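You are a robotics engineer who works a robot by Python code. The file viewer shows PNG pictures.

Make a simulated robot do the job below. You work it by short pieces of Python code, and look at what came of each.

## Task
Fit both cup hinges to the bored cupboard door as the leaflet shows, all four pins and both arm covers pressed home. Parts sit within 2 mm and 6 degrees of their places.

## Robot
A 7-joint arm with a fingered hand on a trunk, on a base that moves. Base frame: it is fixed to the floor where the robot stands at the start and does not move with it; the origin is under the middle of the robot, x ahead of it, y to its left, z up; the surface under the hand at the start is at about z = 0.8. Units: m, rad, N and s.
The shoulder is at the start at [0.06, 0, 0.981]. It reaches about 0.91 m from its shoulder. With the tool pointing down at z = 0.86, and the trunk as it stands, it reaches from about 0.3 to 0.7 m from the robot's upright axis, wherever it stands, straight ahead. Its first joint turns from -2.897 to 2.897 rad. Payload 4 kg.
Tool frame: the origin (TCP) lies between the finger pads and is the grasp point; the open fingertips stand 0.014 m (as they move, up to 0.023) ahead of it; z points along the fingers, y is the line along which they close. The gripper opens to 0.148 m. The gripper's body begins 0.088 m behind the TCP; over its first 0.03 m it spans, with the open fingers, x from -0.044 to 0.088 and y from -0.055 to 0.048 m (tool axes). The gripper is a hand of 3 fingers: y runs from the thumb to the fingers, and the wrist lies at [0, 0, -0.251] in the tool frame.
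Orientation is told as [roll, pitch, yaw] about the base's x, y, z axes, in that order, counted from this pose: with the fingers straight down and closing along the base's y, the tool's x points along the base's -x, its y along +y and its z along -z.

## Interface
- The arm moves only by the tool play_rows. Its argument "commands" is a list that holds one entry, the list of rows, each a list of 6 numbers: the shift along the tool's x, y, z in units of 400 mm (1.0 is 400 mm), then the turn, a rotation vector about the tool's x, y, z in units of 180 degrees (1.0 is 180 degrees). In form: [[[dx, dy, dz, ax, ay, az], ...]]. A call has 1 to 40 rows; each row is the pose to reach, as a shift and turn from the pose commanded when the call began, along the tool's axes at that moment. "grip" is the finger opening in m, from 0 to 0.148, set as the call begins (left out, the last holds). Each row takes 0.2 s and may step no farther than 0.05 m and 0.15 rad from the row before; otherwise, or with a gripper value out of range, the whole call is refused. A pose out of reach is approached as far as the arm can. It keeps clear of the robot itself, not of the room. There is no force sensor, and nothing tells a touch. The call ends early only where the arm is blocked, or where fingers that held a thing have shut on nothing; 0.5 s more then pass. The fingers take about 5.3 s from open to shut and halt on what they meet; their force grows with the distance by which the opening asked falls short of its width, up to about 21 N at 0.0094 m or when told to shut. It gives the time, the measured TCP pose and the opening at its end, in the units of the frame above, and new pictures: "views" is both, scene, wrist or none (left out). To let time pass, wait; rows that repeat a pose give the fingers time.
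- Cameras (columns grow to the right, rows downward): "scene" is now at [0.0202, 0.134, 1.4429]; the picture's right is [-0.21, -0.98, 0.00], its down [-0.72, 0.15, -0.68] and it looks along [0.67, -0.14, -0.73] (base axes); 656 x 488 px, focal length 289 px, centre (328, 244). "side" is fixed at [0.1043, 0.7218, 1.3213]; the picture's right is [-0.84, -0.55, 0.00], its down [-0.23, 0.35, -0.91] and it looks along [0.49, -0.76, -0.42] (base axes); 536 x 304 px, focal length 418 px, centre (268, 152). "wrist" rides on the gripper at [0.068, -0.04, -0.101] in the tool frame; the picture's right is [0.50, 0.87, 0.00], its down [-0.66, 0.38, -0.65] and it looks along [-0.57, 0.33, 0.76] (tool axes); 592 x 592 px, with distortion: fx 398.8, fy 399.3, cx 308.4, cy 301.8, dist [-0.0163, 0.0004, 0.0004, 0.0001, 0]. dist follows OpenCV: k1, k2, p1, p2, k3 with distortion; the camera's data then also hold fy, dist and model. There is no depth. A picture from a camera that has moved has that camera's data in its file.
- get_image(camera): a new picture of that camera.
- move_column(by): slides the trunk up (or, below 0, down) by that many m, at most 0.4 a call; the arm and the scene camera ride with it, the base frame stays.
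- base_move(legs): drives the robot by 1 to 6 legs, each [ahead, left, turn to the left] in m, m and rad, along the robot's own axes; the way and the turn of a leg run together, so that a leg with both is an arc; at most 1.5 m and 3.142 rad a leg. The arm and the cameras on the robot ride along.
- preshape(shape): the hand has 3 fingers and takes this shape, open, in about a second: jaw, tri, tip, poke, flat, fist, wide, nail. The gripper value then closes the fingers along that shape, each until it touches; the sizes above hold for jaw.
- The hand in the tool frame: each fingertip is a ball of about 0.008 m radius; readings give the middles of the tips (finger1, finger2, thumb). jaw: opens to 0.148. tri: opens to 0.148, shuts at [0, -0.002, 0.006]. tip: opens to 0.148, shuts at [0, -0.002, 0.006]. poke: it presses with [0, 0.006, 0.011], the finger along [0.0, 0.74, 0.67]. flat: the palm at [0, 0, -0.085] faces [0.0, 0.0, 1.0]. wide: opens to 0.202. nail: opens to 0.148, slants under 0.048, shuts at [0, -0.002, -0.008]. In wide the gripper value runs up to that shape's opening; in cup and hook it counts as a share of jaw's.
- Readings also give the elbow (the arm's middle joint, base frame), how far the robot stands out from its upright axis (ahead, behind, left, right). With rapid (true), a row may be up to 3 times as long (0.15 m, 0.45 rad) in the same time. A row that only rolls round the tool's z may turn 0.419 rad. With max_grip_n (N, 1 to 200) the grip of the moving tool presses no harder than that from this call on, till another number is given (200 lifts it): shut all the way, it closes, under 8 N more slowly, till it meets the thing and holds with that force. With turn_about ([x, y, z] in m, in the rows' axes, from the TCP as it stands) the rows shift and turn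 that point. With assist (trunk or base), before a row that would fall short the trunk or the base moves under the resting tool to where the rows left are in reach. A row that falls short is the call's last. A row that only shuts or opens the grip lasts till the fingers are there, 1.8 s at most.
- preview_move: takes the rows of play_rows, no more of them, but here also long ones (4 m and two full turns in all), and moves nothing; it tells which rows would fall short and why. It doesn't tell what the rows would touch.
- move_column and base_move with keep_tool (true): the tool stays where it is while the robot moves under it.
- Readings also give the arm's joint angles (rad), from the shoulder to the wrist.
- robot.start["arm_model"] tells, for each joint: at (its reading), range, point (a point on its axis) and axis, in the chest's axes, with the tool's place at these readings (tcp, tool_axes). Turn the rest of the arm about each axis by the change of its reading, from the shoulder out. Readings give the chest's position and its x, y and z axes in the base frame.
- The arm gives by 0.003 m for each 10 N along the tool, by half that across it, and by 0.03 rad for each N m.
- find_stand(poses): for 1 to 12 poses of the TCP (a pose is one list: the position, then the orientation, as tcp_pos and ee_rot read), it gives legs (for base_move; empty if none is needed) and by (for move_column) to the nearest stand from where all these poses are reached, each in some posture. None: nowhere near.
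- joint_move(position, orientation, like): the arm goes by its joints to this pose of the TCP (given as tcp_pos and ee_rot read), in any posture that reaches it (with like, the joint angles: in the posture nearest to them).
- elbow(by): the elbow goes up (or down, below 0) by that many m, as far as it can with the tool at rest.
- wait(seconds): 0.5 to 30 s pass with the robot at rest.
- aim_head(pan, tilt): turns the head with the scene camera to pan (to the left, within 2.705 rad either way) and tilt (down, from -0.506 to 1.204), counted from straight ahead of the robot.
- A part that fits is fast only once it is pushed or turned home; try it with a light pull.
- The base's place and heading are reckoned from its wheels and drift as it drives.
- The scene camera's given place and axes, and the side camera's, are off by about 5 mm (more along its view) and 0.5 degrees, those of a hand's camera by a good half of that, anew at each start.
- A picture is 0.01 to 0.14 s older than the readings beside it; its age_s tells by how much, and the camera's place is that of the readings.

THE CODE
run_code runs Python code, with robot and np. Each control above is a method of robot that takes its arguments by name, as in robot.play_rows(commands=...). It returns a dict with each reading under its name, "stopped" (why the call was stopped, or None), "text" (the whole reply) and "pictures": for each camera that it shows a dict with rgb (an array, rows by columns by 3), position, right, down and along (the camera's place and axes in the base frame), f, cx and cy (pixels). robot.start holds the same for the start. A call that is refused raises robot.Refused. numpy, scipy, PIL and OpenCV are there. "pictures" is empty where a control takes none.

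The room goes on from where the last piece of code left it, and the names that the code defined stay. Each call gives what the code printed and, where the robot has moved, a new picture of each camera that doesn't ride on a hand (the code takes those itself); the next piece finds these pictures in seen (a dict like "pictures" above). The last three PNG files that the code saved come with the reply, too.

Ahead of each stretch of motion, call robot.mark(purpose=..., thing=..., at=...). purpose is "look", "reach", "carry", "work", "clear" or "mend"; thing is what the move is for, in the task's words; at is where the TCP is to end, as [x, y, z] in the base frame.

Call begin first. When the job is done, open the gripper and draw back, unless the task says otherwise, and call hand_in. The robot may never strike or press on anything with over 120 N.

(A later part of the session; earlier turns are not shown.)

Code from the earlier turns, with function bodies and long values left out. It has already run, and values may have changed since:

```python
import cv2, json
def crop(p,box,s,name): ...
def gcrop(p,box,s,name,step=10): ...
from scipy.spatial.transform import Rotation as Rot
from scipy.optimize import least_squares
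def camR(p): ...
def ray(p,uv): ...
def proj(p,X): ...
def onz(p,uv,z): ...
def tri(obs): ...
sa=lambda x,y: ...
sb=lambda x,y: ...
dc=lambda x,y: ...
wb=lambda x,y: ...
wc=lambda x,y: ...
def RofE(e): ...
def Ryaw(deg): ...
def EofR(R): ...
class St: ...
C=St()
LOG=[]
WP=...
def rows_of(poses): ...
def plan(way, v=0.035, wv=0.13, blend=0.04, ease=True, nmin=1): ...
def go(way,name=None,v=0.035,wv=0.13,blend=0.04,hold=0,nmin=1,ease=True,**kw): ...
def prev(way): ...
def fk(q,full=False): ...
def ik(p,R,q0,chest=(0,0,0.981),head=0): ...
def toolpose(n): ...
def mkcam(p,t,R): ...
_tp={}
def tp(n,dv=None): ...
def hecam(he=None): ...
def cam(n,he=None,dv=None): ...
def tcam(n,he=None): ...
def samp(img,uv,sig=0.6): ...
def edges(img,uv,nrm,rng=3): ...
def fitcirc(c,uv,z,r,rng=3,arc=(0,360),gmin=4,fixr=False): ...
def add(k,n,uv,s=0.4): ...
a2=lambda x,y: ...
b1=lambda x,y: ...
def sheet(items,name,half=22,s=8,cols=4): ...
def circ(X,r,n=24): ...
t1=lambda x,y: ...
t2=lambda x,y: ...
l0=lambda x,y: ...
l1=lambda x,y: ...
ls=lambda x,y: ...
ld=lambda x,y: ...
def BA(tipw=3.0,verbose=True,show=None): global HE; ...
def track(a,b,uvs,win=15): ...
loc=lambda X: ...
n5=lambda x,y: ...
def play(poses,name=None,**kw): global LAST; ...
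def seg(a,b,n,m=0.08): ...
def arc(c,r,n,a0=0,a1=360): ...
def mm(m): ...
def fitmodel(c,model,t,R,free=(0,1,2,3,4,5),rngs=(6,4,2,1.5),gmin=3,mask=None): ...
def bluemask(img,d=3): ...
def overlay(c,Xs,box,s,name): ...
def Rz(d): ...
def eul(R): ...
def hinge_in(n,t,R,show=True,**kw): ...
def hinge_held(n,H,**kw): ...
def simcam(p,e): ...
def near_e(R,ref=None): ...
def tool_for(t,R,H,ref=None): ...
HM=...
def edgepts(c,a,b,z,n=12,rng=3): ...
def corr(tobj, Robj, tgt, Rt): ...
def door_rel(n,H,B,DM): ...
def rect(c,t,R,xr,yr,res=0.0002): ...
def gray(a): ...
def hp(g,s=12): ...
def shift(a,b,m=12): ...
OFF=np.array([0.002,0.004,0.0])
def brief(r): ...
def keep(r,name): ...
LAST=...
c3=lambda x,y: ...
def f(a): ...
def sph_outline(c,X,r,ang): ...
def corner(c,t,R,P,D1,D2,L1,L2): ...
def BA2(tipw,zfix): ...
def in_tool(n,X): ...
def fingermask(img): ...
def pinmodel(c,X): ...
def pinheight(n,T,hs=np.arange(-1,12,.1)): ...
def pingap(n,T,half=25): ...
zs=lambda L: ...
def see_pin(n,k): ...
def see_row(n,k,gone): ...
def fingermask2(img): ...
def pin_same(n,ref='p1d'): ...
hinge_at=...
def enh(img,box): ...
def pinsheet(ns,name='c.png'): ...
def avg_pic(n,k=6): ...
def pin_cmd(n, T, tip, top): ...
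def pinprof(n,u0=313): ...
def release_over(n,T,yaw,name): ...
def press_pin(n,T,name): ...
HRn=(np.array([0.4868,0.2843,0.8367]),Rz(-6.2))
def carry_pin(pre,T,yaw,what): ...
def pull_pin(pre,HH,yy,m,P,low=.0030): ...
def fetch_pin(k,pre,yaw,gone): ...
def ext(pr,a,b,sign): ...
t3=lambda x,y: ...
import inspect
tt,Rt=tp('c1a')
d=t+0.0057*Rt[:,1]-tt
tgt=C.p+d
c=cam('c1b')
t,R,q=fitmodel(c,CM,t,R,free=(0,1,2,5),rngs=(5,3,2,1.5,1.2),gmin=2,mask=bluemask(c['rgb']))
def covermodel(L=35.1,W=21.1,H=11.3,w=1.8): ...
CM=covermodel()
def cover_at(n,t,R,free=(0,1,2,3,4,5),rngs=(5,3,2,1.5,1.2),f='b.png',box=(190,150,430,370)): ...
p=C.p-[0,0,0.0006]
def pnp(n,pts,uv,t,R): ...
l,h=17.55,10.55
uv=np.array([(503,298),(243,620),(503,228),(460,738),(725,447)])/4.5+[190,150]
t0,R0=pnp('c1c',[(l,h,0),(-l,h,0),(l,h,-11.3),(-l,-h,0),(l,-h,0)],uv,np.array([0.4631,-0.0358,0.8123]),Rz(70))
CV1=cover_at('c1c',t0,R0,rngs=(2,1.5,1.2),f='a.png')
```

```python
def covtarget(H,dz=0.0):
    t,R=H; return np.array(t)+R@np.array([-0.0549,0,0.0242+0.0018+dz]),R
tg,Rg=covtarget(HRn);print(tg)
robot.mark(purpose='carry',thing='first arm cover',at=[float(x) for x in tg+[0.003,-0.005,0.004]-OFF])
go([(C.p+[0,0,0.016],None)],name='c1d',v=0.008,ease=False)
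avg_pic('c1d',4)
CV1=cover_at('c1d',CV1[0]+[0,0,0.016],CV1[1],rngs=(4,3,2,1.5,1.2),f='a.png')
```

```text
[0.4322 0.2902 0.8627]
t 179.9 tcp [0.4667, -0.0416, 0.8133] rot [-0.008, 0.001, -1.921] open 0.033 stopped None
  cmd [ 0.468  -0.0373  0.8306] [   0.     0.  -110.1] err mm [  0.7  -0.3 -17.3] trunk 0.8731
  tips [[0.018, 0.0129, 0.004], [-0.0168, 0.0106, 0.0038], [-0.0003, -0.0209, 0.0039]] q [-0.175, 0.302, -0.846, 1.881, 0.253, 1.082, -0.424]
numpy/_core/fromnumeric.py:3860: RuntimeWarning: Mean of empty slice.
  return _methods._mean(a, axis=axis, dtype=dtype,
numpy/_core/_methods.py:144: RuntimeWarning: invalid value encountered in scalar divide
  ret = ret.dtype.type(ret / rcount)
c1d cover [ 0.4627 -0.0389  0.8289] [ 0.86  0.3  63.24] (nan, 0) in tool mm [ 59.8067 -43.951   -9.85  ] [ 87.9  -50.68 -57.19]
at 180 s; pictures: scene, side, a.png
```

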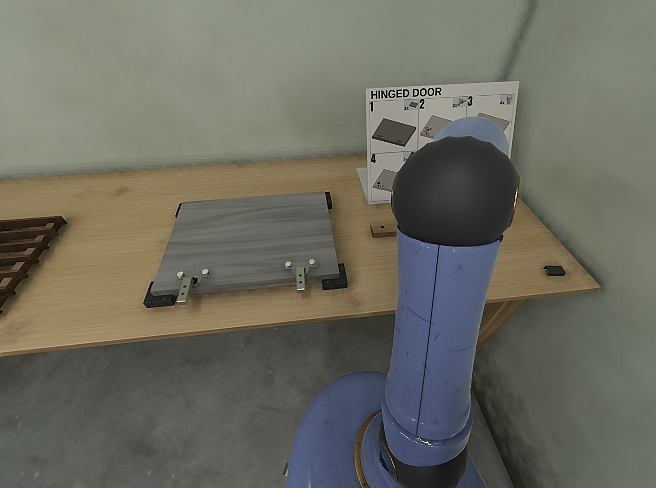

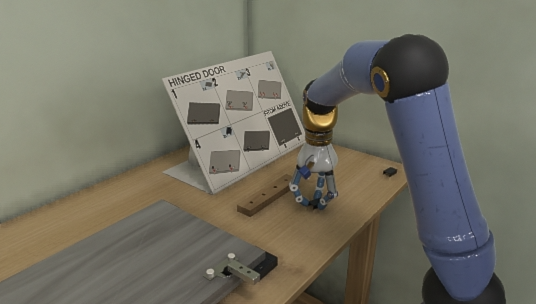

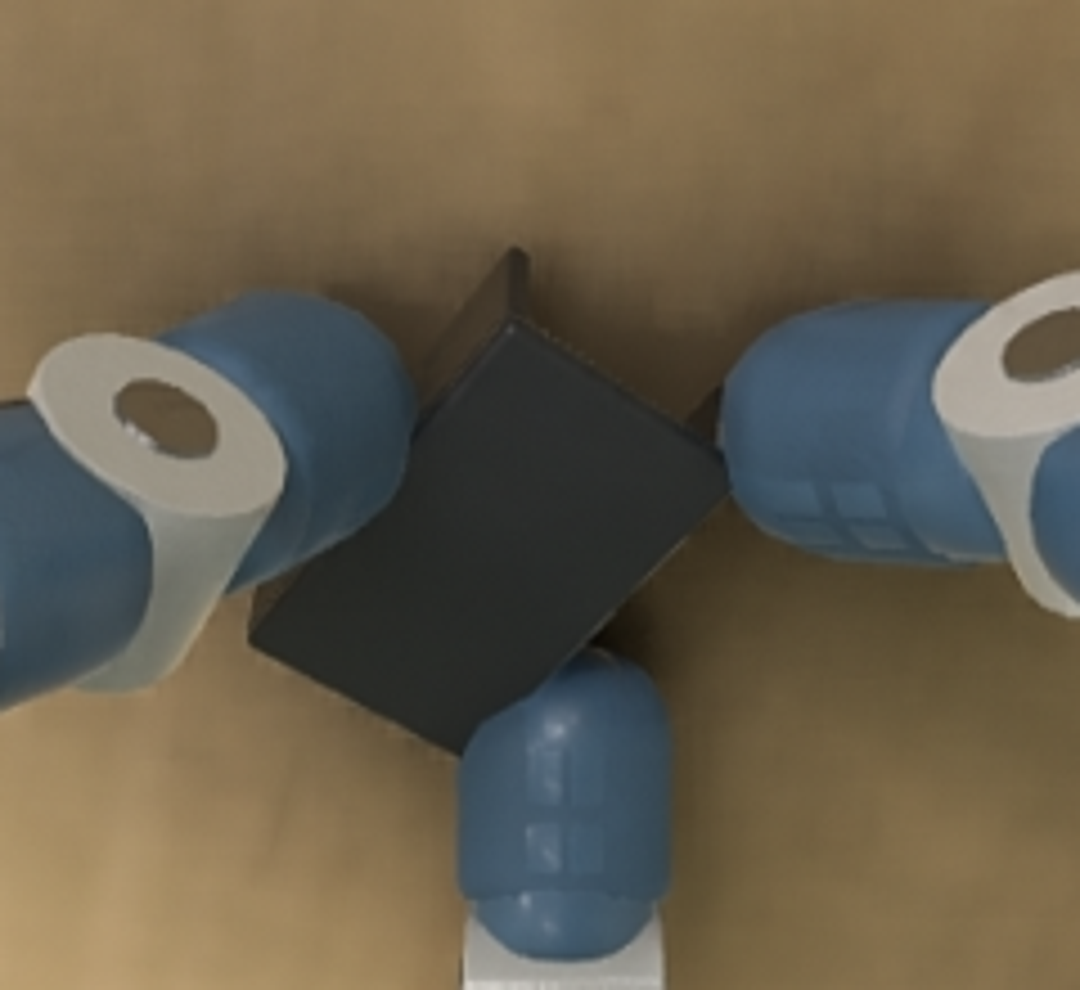

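```python
print(R0)
print(LAST['text'])
import dis,types
def gl(f):
    s=set()
    def rec(co):
        for i in dis.get_instructions(co):
            if i.opname=='LOAD_GLOBAL': s.add(i.argval)
        for k in co.co_consts:
            if isinstance(k,types.CodeType): rec(k)
    rec(f.__code__);return s
G=globals();todo=[go,play,plan,keep,avg_pic,cam,tp,in_tool,proj,onz,fitmodel,hinge_at,corr,crop,overlay,cover_at,pinheight];seenf=set();vars_=set()
while todo:
    f_=todo.pop()
    if f_ in seenf: continue
    seenf.add(f_)
    for n_ in gl(f_):
        if n_ in G:
            if isinstance(G[n_],types.FunctionType) and G[n_].__globals__ is G: todo.append(G[n_]); vars_.add(n_+'()')
            else: vars_.add(n_)
print(sorted(vars_))
```

```text
[[ 0.4511 -0.8922  0.0197]
 [ 0.8906  0.4515  0.0542]
 [-0.0572 -0.0069  0.9983]]
t: 179.9
tcp_pos: [0.4667, -0.0416, 0.8133]
ee_rot: [-0.008, 0.001, -1.921]
opening: 0.033
shape: jaw
fingertips: [[0.018, 0.0129, 0.004], [-0.0168, 0.0106, 0.0038], [-0.0003, -0.0209, 0.0039]]
joint angles: [-0.175, 0.302, -0.846, 1.881, 0.253, 1.082, -0.424]
elbow: [0.2455, 0.1625, 1.1882]
joints allow a turn about the tool's z of: [4.189, -2.793]
trunk travel left (down, up): [-0.307, 0.283]
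robot x, y, heading: [0.0647, 0.1672, 0.0]
stands out: [0.461, 0.318, 0.324, 0.294]
chest position: [0.0605, 0.1668, 0.8731]
chest axes: [[1.0, 0.0002, 0.0016], [-0.0002, 1.0, -0.0012], [-0.0016, 0.0012, 1.0]]
head pan, tilt: [-0.209, 0.822]
['C', 'CM', 'DV', 'EofR()', 'FX', 'HE', 'HE0', 'HM', 'Image', 'LAST', 'LOG', 'OFF', 'R0', 'RofE()', 'Rot', 'WP', '_tp', 'arc()', 'bluemask()', 'brief()', 'cam()', 'camR()', 'cv2', 'edges()', 'eul()', 'fingermask()', 'fitmodel()', 'gaussian_filter', 'hecam()', 'in_tool()', 'keep()', 'least_squares', 'map_coordinates', 'mkcam()', 'mm()', 'near_e()', 'np', 'overlay()', 'pinmodel()', 'plan()', 'play()', 'proj()', 'ray()', 'robot', 'rows_of()', 'samp()', 'time', 'toolpose()', 'tp()']
at 180 s; pictures: none, as the robot has not moved
```

```python
Rbad=R0.copy(); R0=np.diag([-1.,1.,-1.])
pprev=LOG[-2][0].copy()
C.p=pprev+RofE(C.e)@(Rbad.T@np.array([0,0,0.016])); print(pprev,C.p)
WP['c1d']['cp']=C.p.copy(); _tp.pop('c1d',None)
print(RofE(C.e), tp('c1a')[1])
assert np.abs(RofE(C.e)-tp('c1a')[1]).max()<0.02
_rows_of=rows_of
def rows_of(poses):
    assert np.allclose(R0,np.diag([-1,1,-1]))
    return _rows_of(poses)
CVx=cover_at('c1d',np.array([0.4627,-0.0389,0.8115]),Rz(63),rngs=(6,4,3,2,1.5,1.2),f='b.png')
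ps=plan([(pprev+[0,0,0.016],None)],v=0.008,ease=False); print(np.array(rows_of(ps))*400)
robot.mark(purpose='mend',thing='first arm cover',at=[float(x) for x in pprev+[0,0,0.016]-OFF])
assert rows_of(ps)[-1][2]<0
play(ps,name='c1e')
avg_pic('c1e',4)
CV1=cover_at('c1e',np.array([0.4627,-0.0389,0.8275]),Rz(63),rngs=(6,4,3,2,1.5,1.2),f='a.png')
```

```text
[ 0.468  -0.0373  0.8146] [ 0.4676 -0.0381  0.7986]
[[ 0.3437  0.9391  0.    ]
 [ 0.9391 -0.3437  0.    ]
 [ 0.      0.     -1.    ]] [[ 0.3367  0.9416 -0.0027]
 [ 0.9416 -0.3367 -0.0009]
 [-0.0017 -0.0023 -1.    ]]
c1d cover [ 0.4632 -0.0373  0.8137] [-0.66 -1.7  64.09] (0.15, 64) in tool mm [-1.8818 -4.7662 -0.1531] [-1.09 -1.61 -5.78]
[[  0.2289   0.0277  -7.9934   0.       0.       0.    ]
 [  0.4577   0.0553 -15.9867   0.       0.       0.    ]
 [  0.6866   0.083  -23.9801   0.       0.       0.    ]
 [  0.9154   0.1107 -31.9734   0.       0.       0.    ]]
t 181.2 tcp [0.4681, -0.0412, 0.8326] rot [-0.003, -0.003, -1.92] open 0.0287 stopped None
  cmd [ 0.468  -0.0373  0.8306] [   0.     0.  -110.1] err mm [2.1 0.1 2. ] trunk 0.8715
  tips [[0.0186, 0.013, 0.005], [-0.0168, 0.0109, 0.0049], [0.0003, -0.0209, 0.005]] q [-0.195, 0.264, -0.855, 1.855, 0.215, 1.122, -0.389]
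c1e cover [ 0.4628 -0.0376  0.8291] [-2.73  0.19 63.35] (0.1, 70) in tool mm [-2.4527 -5.0007  2.6844] [-2.79  0.04 -6.58]
at 181 s; pictures: scene, side, b.png, a.png
```

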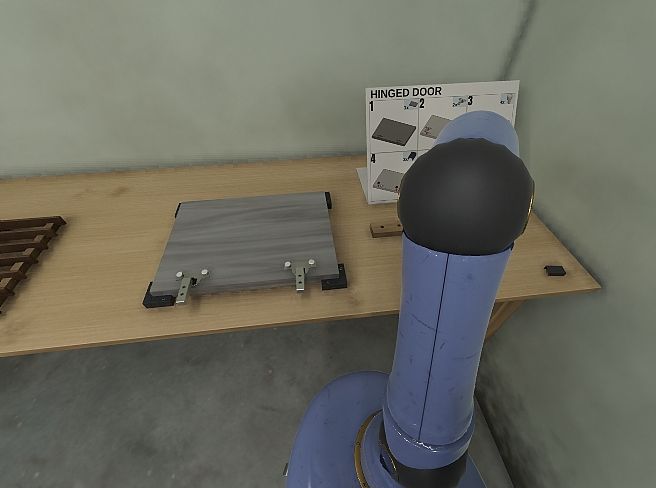

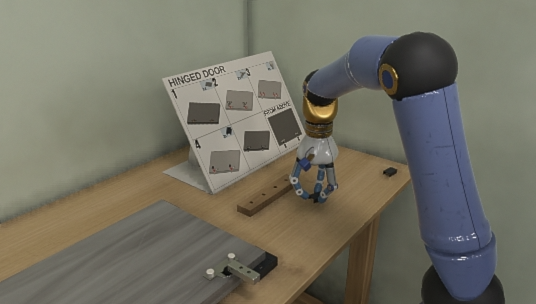

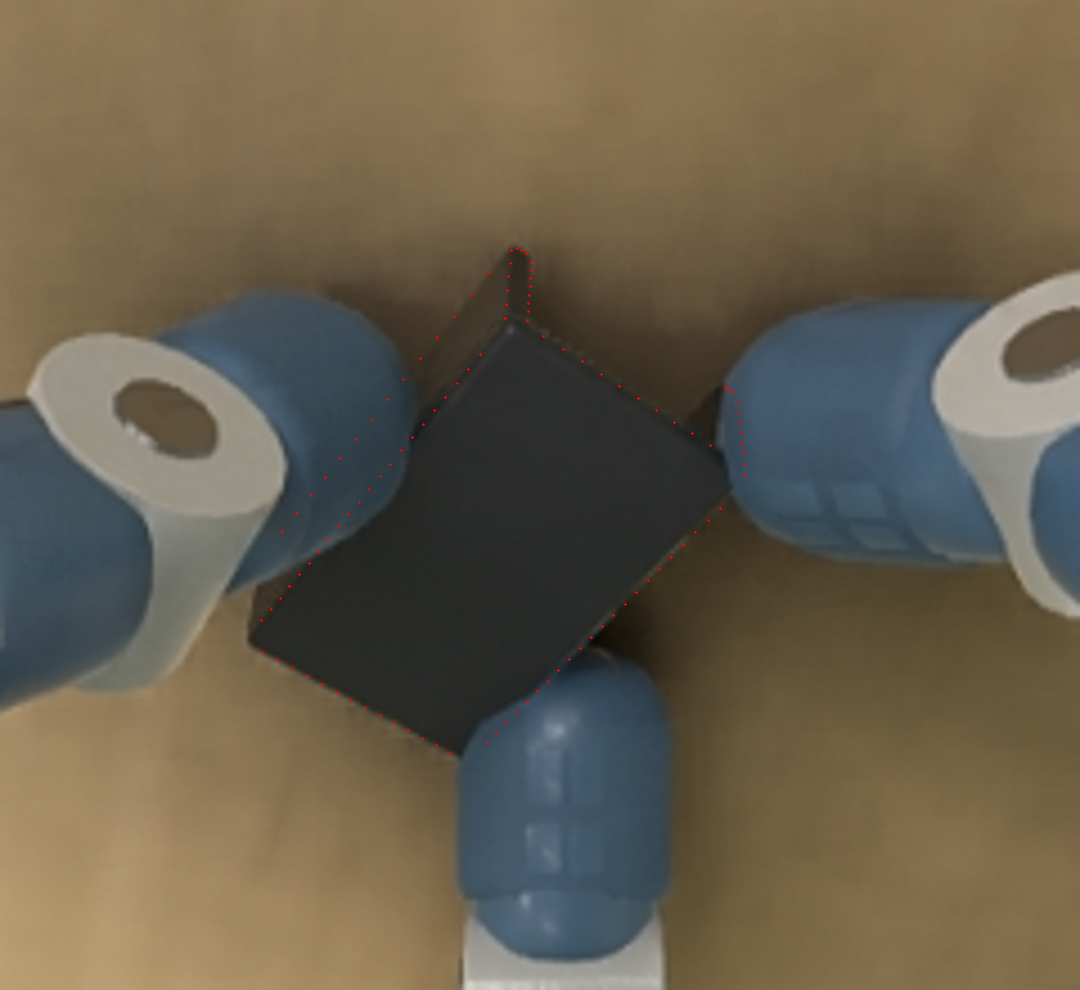

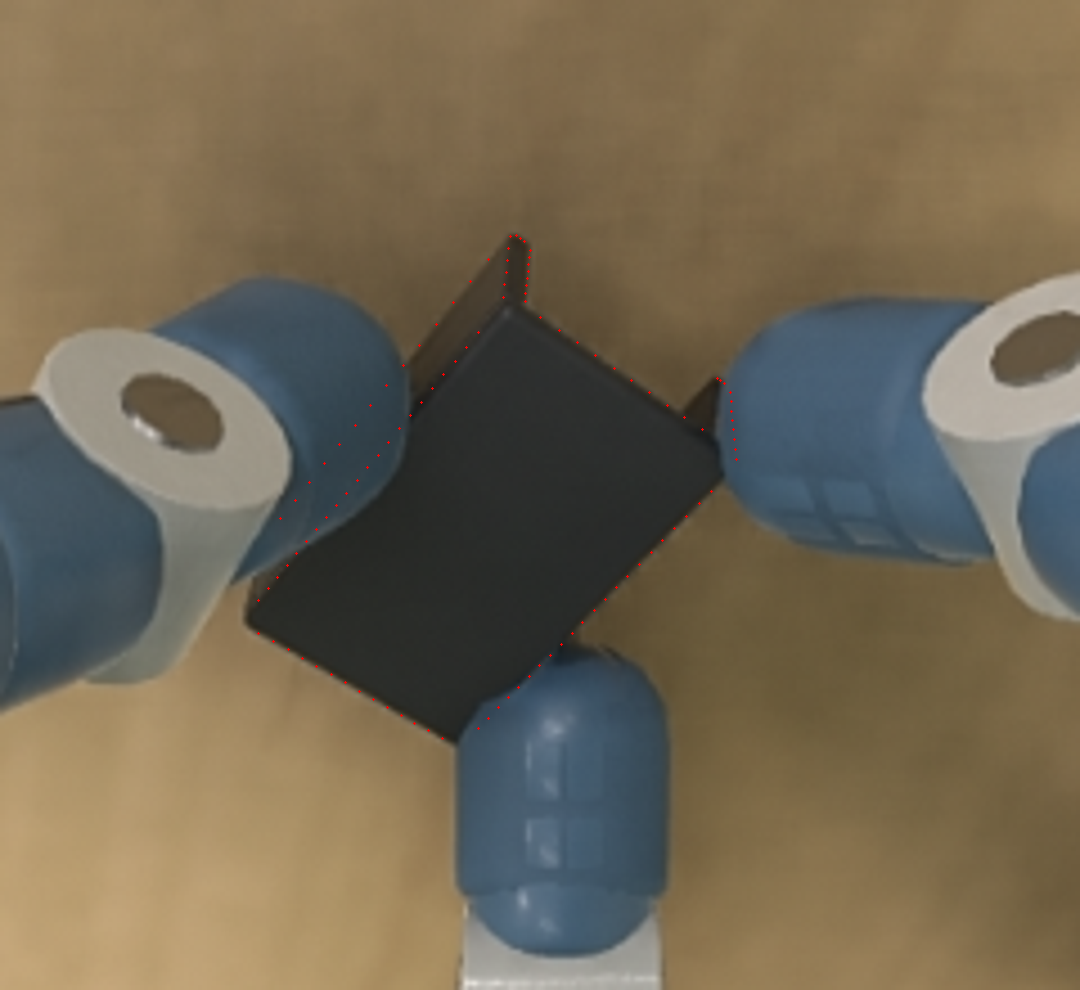

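```python
def cmd_for(n,obj,tgt,Rtgt,ref=None):
    # tool pose that puts the held thing at tgt, from its pose in the tool
    tt,Rt=tp(n);a=Rt.T@(obj[0]-tt);A=Rt.T@obj[1]
    Rn=Rtgt@A.T;return np.array(tgt)-Rn@a,near_e(Rn,ref)
tg,Rg=covtarget(HRn,0.0095+0.007)
pc,ec=cmd_for('c1e',CV1,tg,Rg);print(pc,np.degrees(ec))
way=[((0.462,0.03,0.885),[0,0,np.radians(-125)]),((pc[0]+0.003,pc[1]-0.03,0.898),ec+[0,0,0.05]),(pc,ec)]
ps=plan(way,v=0.04);print(len(ps))
for q_ in ps: print(q_[0],np.degrees(q_[1]))
print(robot.preview_move(commands=[rows_of(ps)])['text'])
```

```text
[0.4347 0.2851 0.8817] [  -2.7708    0.3564 -179.6256]
12
[ 0.4671 -0.0272  0.8388] [   0.        0.     -112.3416]
[ 0.4653 -0.0069  0.8552] [   0.        0.     -116.8247]
[0.4624 0.0248 0.8761] [  -0.0768    0.0099 -123.9108]
[0.4591 0.0569 0.8859] [  -0.3419    0.044  -131.1945]
[0.4557 0.0886 0.8884] [  -0.7212    0.0928 -138.4731]
[0.4523 0.1203 0.8902] [  -1.1108    0.1429 -145.7512]
[0.4488 0.1519 0.892 ] [  -1.5004    0.193  -153.0292]
[0.4454 0.1836 0.8939] [  -1.89      0.2431 -160.3073]
[0.442  0.2152 0.8957] [  -2.2796    0.2932 -167.5854]
[0.4384 0.2491 0.8954] [  -2.6499    0.3408 -174.8645]
[0.4358 0.2737 0.8879] [  -2.7708    0.3564 -178.5357]
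[0.4347 0.2851 0.8817] [  -2.7708    0.3564 -179.6256]
every row is in reach
fingertips at the last pose, as now bent (base frame): [[0.451, 0.268, 0.877], [0.416, 0.27, 0.877], [0.433, 0.302, 0.877]]
at 181 s; pictures: scene, side
```

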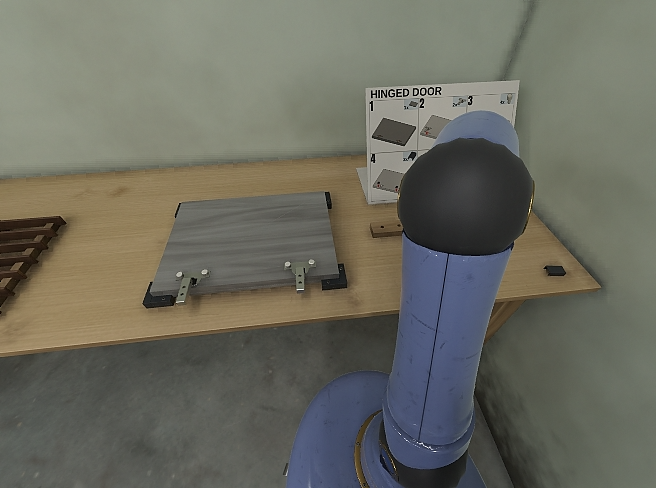

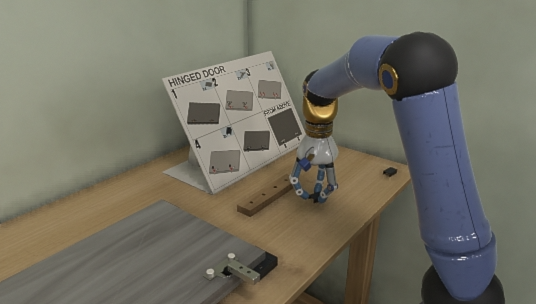

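```python
robot.mark(purpose='carry',thing='first arm cover',at=[float(x) for x in pc-[0,0,0.0165]-OFF])
play(ps,name='c1f');avg_pic('c1f',6)
CV1=cover_at('c1f',tg,Rg,rngs=(6,4,3,2,1.5,1.2),f='b.png')
H1=hinge_at('c1f',*HRn,m=HM[:66],free=(0,1,2,5),show=False)
overlay(cam('c1f'),[H1[0]+HM[:,:3]@H1[1].T,CV1[0]+CM[:,:3]@CV1[1].T],(200,20,480,340),3.6,'a.png')
def rel(H,V): print('cover in hinge frame mm',H[1].T@(V[0]-H[0])*1e3,eul(H[1].T@V[1]))
rel(H1,CV1)
```

```text
t 184.1 tcp [0.433, 0.2812, 0.8818] rot [-0.047, 0.01, -3.135] open 0.028 stopped None
  cmd [0.4347 0.2851 0.8817] [  -2.7708    0.3564 -179.6256] err mm [0.3 0.1 0.1] trunk 0.8715
  tips [[0.0182, 0.0124, 0.005], [-0.0178, 0.011, 0.0051], [0.0003, -0.0209, 0.005]] q [-0.684, -0.086, -0.34, 2.007, 0.014, 1.192, 1.906]
c1f cover [0.4313 0.2897 0.8782] [ 1.16 -0.69 -7.13] (0.11, 57) in tool mm [-3.2148 -4.5654  3.8122] [-1.58 -0.57 -7.42]
c1f hinge [0.4866 0.2851 0.8369] [ 0.    0.   -6.03] (0.1, 62)
cover in hinge frame mm [-55.4668  -1.1634  41.2583] [ 1.16 -0.69 -1.1 ]
at 184 s; pictures: scene, side, b.png, a.png
```

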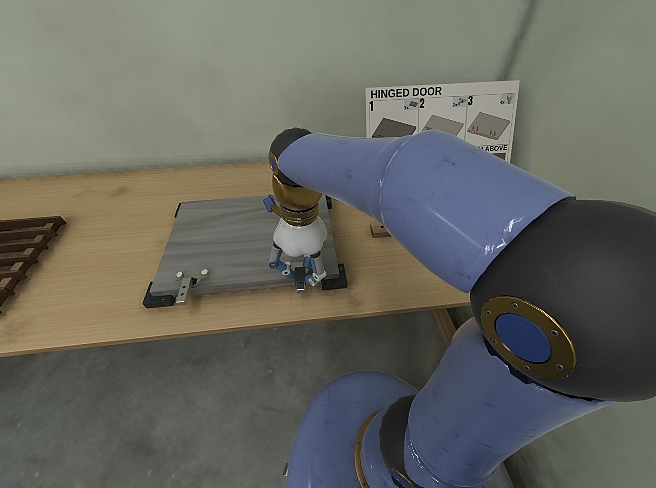

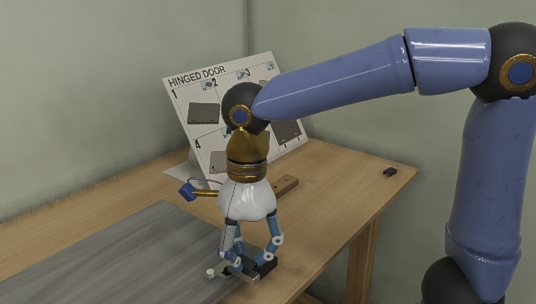

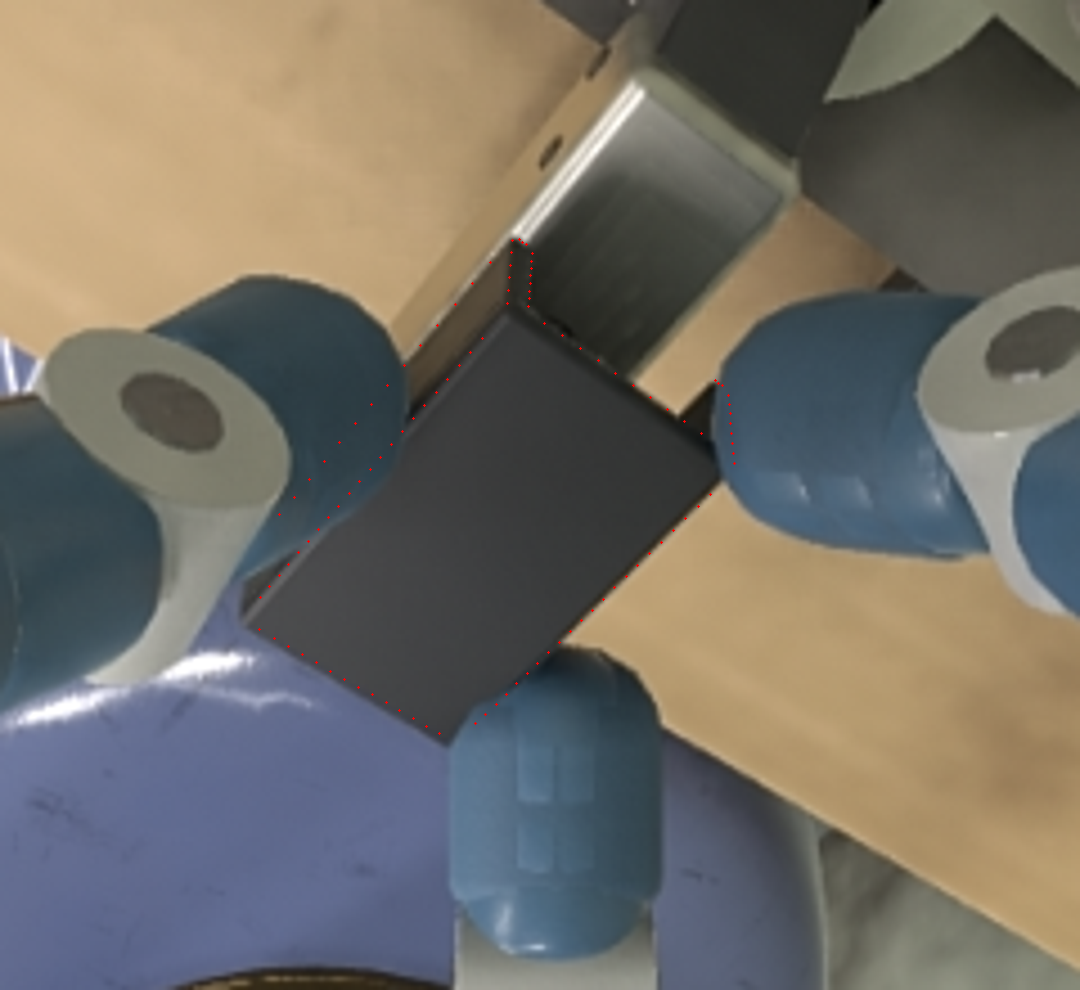

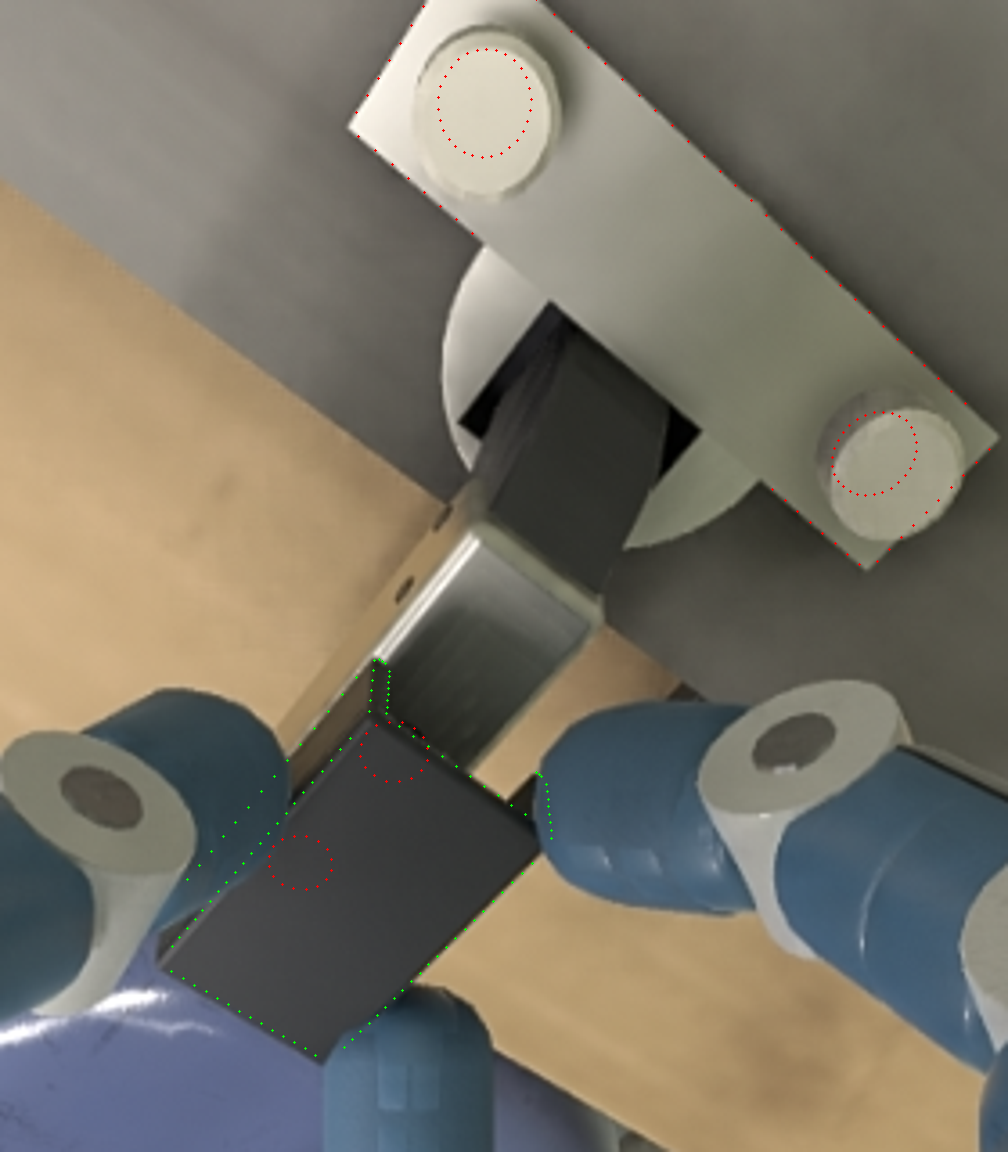

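```python
FM=bluemask(WP['c1e']['rgb'])
def cover_at(n,t,R,free=(0,1,2,3,4,5),rngs=(5,3,2,1.5,1.2),f='b.png',box=(190,150,430,370),mask=None):
    c=cam(n)
    t,R,q=fitmodel(c,CM,t,R,free=free,rngs=rngs,gmin=2,mask=bluemask(c['rgb']) if mask is None else mask)
    tt,Rt=tp(n)
    print(n,'cover',t,eul(R),q,'in tool mm',in_tool(n,t)*1e3,eul(np.diag([1,-1,-1.])@Rt.T@R))
    if f: overlay(c,[t+CM[:,:3]@R.T],box,4.5,f)
    return t,R
def from_tool(n,n0,obj):
    t0_,R0_=tp(n0);t1_,R1_=tp(n);return t1_+R1_@R0_.T@(obj[0]-t0_),R1_@R0_.T@obj[1]
CVe=cover_at('c1e',np.array([0.4628,-0.0376,0.8291]),Rz(63.3),f=None)
CV1=cover_at('c1f',*from_tool('c1f','c1e',CVe),mask=FM,rngs=(3,2,1.5,1.2));rel(H1,CV1)
AM=mm([seg((-24,-7.6,23.8),(-46,-7.6,23.8),14),seg((-24,8,10.2),(-60,8,10.2),14),seg((-23.5,-8,24.2),(-23.5,8,24.2),10),seg((-24,8,24.2),(-46,8,24.2),14)])
overlay(cam('c1f'),[H1[0]+AM[:,:3]@H1[1].T,CV1[0]+CM[:,:3]@CV1[1].T],(230,140,390,330),6,'a.png')
```

```text
c1e cover [ 0.4628 -0.0376  0.8291] [-2.8   0.16 63.36] (0.1, 69) in tool mm [-2.4567 -5.0079  2.6824] [-2.86  0.01 -6.58]
c1f cover [0.4313 0.2898 0.8785] [ 1.14  1.45 -7.81] (0.09, 73) in tool mm [-3.2044 -4.6734  3.5331] [-1.62  1.53 -8.21]
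cover in hinge frame mm [-55.4692  -1.0684  41.5422] [ 1.14  1.45 -1.78]
at 184 s; pictures: b.png, a.png
```

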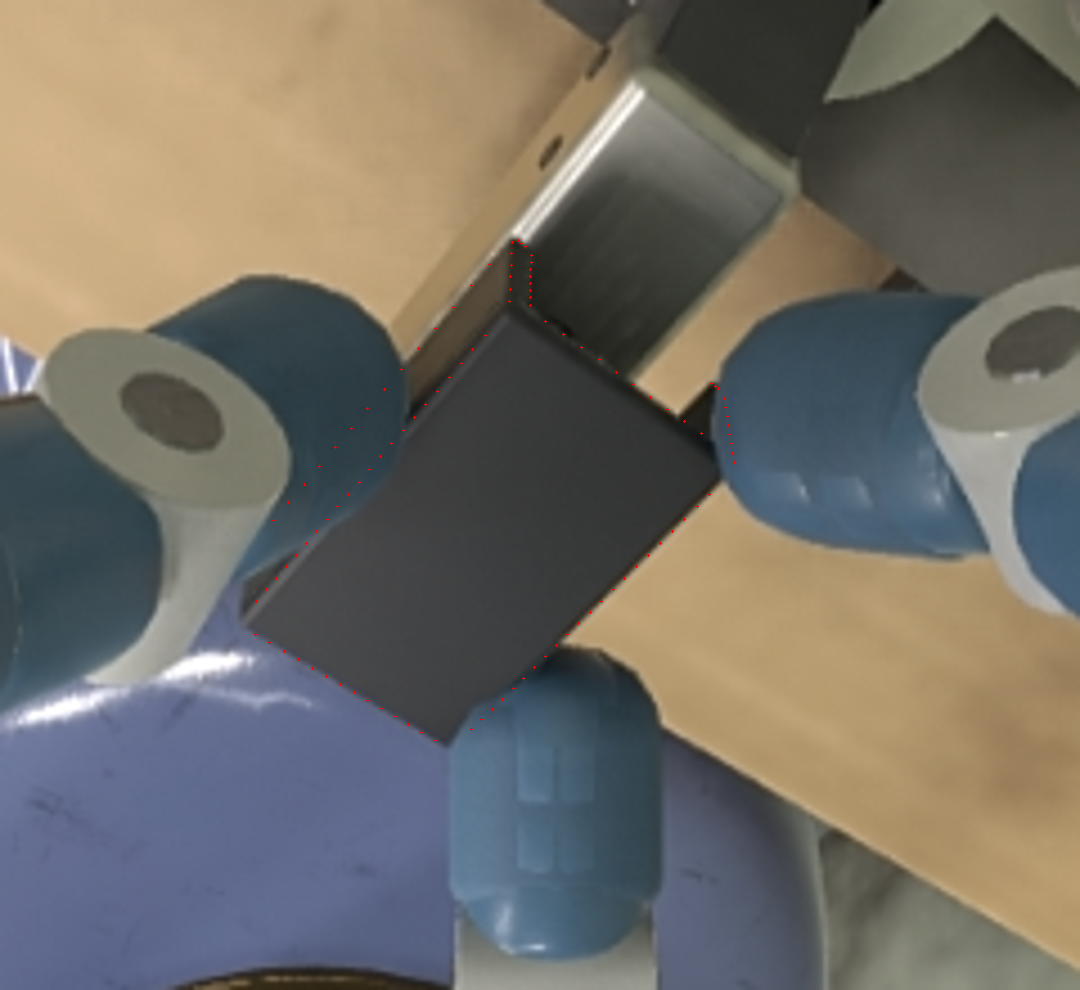

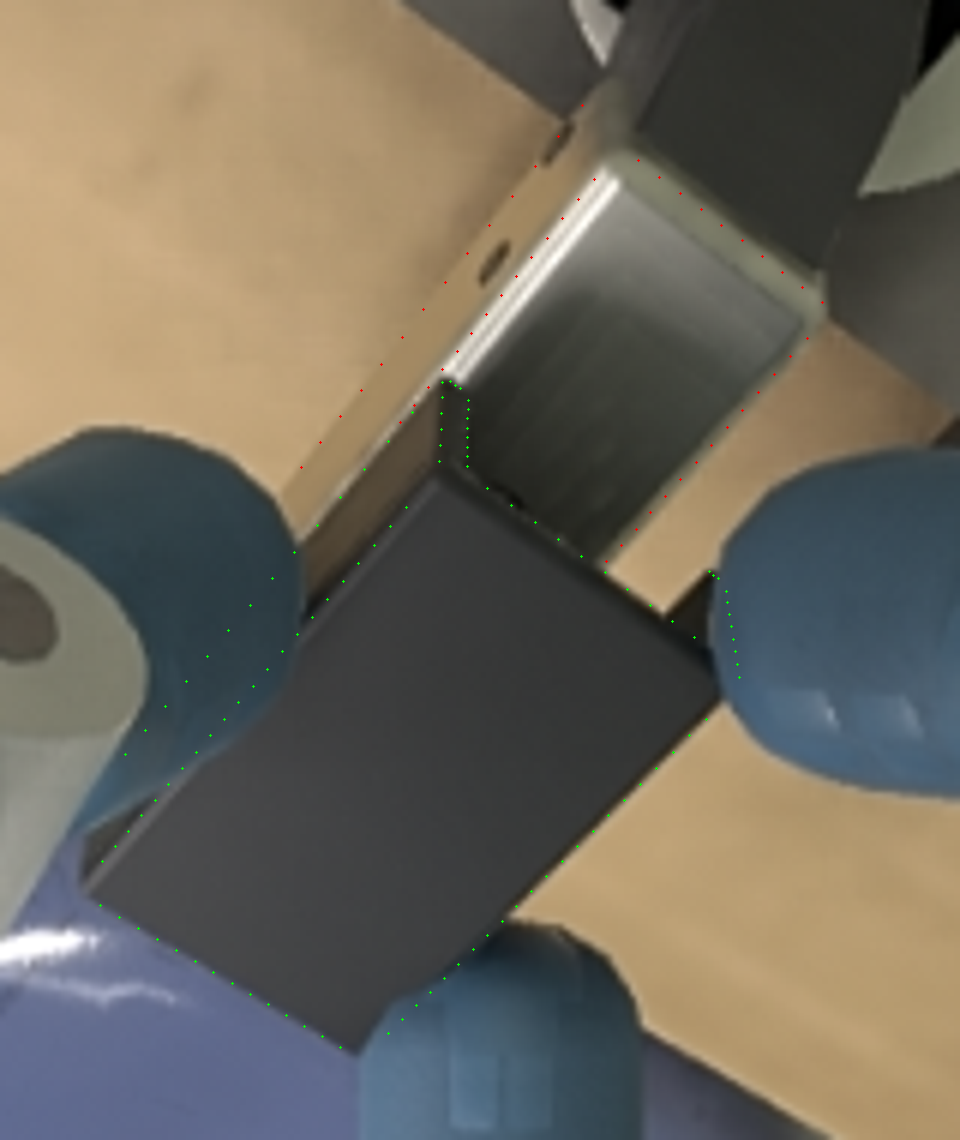

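```python
def avgpose(*A): return np.mean([a[0] for a in A],0),Rot.from_matrix([a[1] for a in A]).mean().as_matrix()
V=avgpose(CV1,from_tool('c1f','c1e',CVe));rel(H1,V)
pc,ec=corr(*V,*covtarget(H1,0.0095+0.0005));print(pc-C.p,np.degrees(ec))
go([(pc+[0,0,0.003],ec),(pc,ec)],name='c1g',v=0.004,blend=0.001,ease=False);avg_pic('c1g',6)
CV1=cover_at('c1g',*from_tool('c1g','c1f',V),mask=FM,rngs=(3,2,1.5,1.2),f=None)
H1=hinge_at('c1g',*H1,m=HM[:66],free=(0,1,2,5),show=False)
rel(H1,CV1);rel(H1,from_tool('c1g','c1f',V))
overlay(cam('c1g'),[H1[0]+AM[:,:3]@H1[1].T,CV1[0]+CM[:,:3]@CV1[1].T],(230,140,390,330),6,'a.png')
```

```text
cover in hinge frame mm [-55.1175  -0.8815  41.9781] [ 0.51  0.65 -1.01]
[ 0.0004  0.0009 -0.0059] [  -2.1774    0.931  -178.6058]
t 184.9 tcp [0.4328, 0.2811, 0.8762] rot [-0.036, 0.015, -3.115] open 0.0271 stopped None
  cmd [0.4351 0.2861 0.8758] [  -2.1774    0.931  -178.6058] err mm [-0.3 -1.   0.4] trunk 0.8715
  tips [[0.0173, 0.0103, 0.0051], [-0.0178, 0.011, 0.0051], [-0.0003, -0.0189, 0.0053]] q [-0.688, -0.08, -0.335, 2.018, 0.003, 1.173, 1.899]
c1g cover [0.4292 0.2904 0.871 ] [-9.56  1.69 -6.58] (0.2, 29) in tool mm [-5.3579 -4.7736  5.2729] [-11.77   2.31  -8.08]
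c1g hinge [0.486  0.2848 0.8367] [ 0.    0.   -6.04] (0.07, 62)
cover in hinge frame mm [-57.1021  -0.3947  34.2885] [-9.56  1.69 -0.53]
cover in hinge frame mm [-54.6294  -0.0838  36.4951] [-0.03  0.12  0.09]
at 185 s; pictures: scene, side, a.png
```

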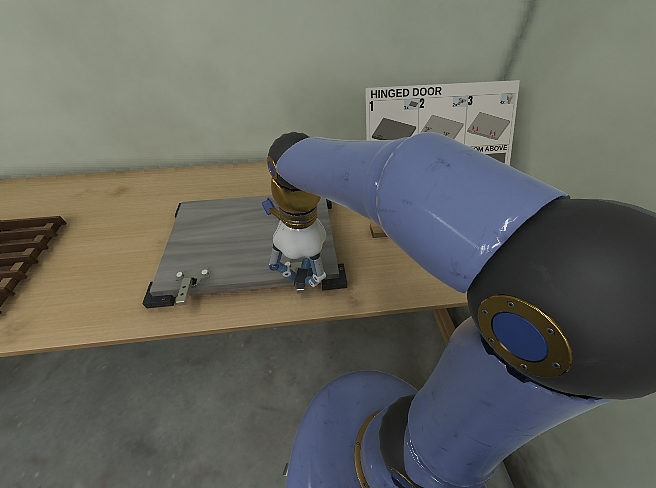

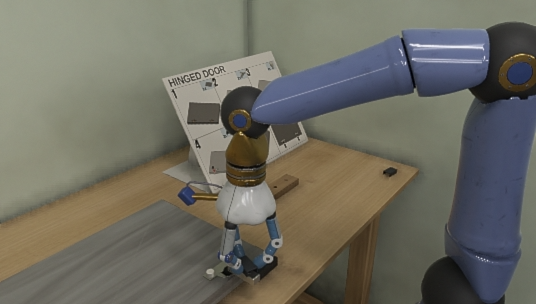

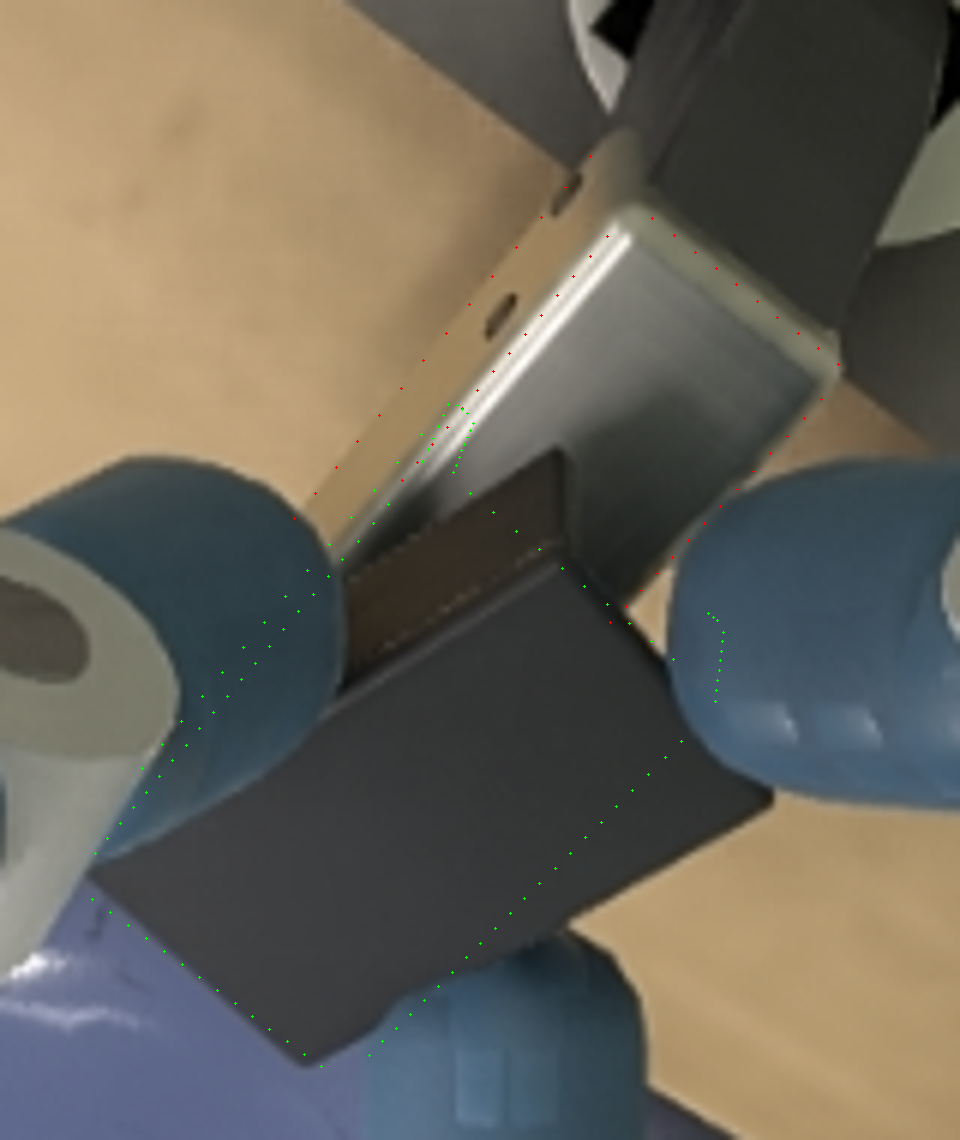

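```python
r_=robot.get_image(camera='wrist');print(r_['text'])
keep(r_,'c1h')
crop(WP['c1h'],(190,170,430,390),4.5,'a.png')
print(np.abs(WP['c1h']['rgb'].astype(float)-WP['c1g']['rgb'])[200:330,230:380].mean())
uv_=np.array([(563,560),(88,876),(556,447),(308,1068),(778,797)])/6+[230,140]
ta,Ra_=pnp('c1h',[(17.55,10.55,0),(-17.55,10.55,0),(17.55,10.55,-11.3),(-17.55,-10.55,0),(17.55,-10.55,0)],uv_,CV1[0],Rz(-25))
rel(H1,(ta,Ra_))
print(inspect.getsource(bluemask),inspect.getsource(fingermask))
im_=WP['c1h']['rgb'];print(im_[300,240],im_[240,260],im_[310,320],im_[240,370],im_[270,300])
```

```text
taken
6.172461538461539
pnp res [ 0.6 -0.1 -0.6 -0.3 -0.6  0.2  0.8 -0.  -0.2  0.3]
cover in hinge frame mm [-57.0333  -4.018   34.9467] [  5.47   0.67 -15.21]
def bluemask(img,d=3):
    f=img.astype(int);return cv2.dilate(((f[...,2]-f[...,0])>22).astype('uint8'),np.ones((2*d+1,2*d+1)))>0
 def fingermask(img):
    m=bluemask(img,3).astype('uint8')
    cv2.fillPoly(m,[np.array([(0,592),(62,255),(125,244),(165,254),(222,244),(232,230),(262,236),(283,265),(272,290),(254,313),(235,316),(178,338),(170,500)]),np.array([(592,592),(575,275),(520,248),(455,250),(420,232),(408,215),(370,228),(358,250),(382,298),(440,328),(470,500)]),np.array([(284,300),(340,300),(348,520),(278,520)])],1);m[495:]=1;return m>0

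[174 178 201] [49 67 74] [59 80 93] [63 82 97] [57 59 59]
at 185 s; pictures: a.png
```

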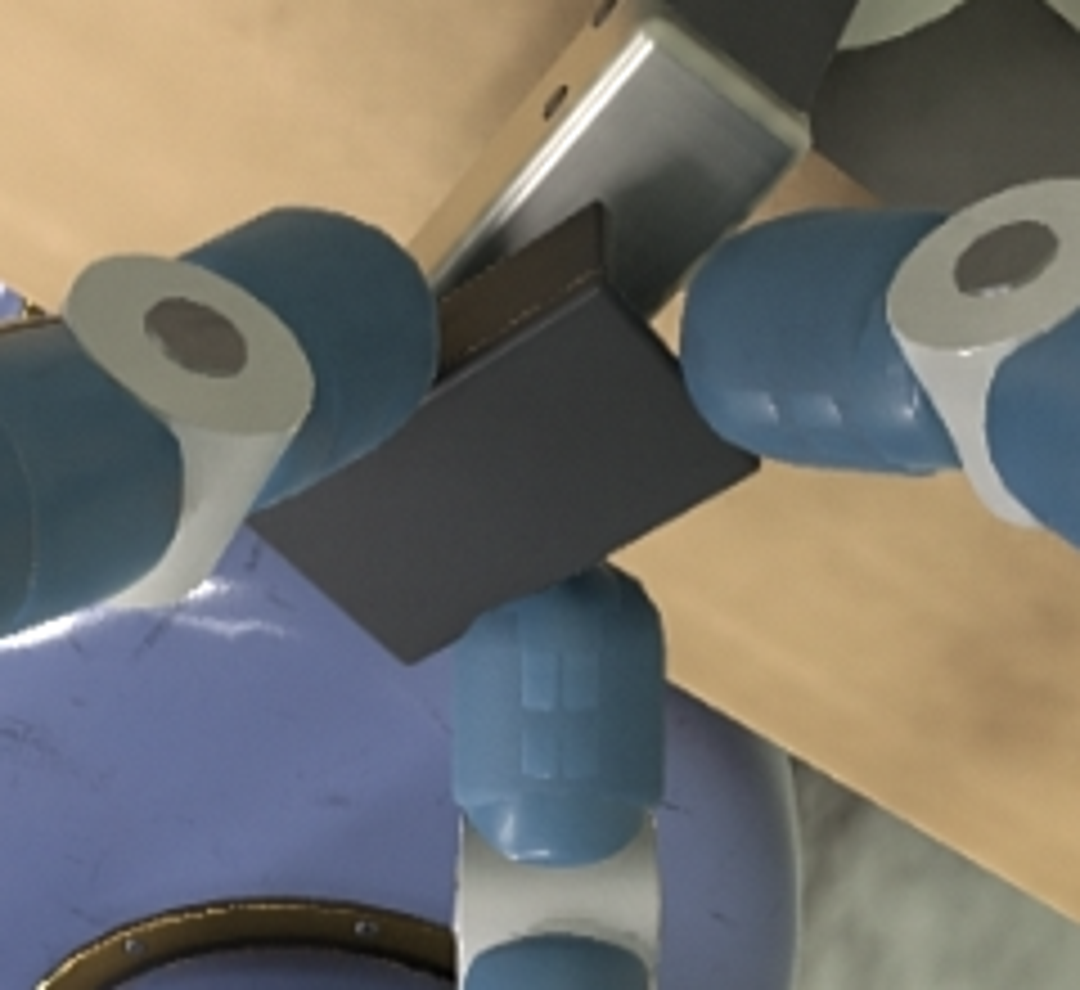

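```python
def polymask(polys,org,sc,d=2):
    m_=np.zeros((592,592),'uint8')
    cv2.fillPoly(m_,[np.round(np.array(p_)/sc+org).astype(int) for p_ in polys],1)
    return cv2.dilate(m_,np.ones((2*d+1,2*d+1)))>0
FM=polymask([[(0,330),(190,255),(280,205),(370,220),(425,270),(442,340),(430,405),(340,470),(250,515),(200,600),(0,640)],
 [(1080,180),(900,205),(760,215),(695,265),(678,350),(700,420),(770,465),(950,480),(1080,560)],
 [(452,990),(452,650),(500,605),(605,560),(650,590),(668,650),(668,990)]],(190,170),4.5)
avg_pic('c1h',6)
CV1=cover_at('c1h',ta,Ra_,mask=FM,rngs=(2,1.5,1.2),f='b.png',box=(190,170,430,390));rel(H1,CV1)
Vg=cover_at('c1g',ta,Ra_,mask=FM,rngs=(2,1.5,1.2),f=None);rel(H1,Vg)
for s_ in [(1,1),(1,-1),(-1,1),(-1,-1)]:
    print(s_,H1[1].T@(CV1[0]+CV1[1]@np.array([s_[0]*17.55,s_[1]*8.75,-11.3])/1e3-H1[0])*1e3)
```

```text
c1h cover [0.4299 0.2878 0.8735] [  3.95  -0.34 -21.94] (0.11, 52) in tool mm [-4.7097 -2.2322  2.7049] [  1.66  -0.33 -23.35]
cover in hinge frame mm [-56.1575  -2.9274  36.7719] [  3.95  -0.34 -15.89]
c1g cover [0.4299 0.2878 0.8735] [  4.01  -0.5  -21.98] (0.1, 51) in tool mm [-4.6976 -2.2731  2.6668] [  1.72  -0.48 -23.38]
cover in hinge frame mm [-56.1512  -2.8867  36.8116] [  4.01  -0.5  -15.94]
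(1, 1) [-36.6131   1.3941  26.2079]
(1, -1) [-41.3869 -15.399   25.0014]
(-1, 1) [-70.3708  11.0057  25.9965]
(-1, -1) [-75.1446  -5.7874  24.79  ]
at 185 s; pictures: b.png
```

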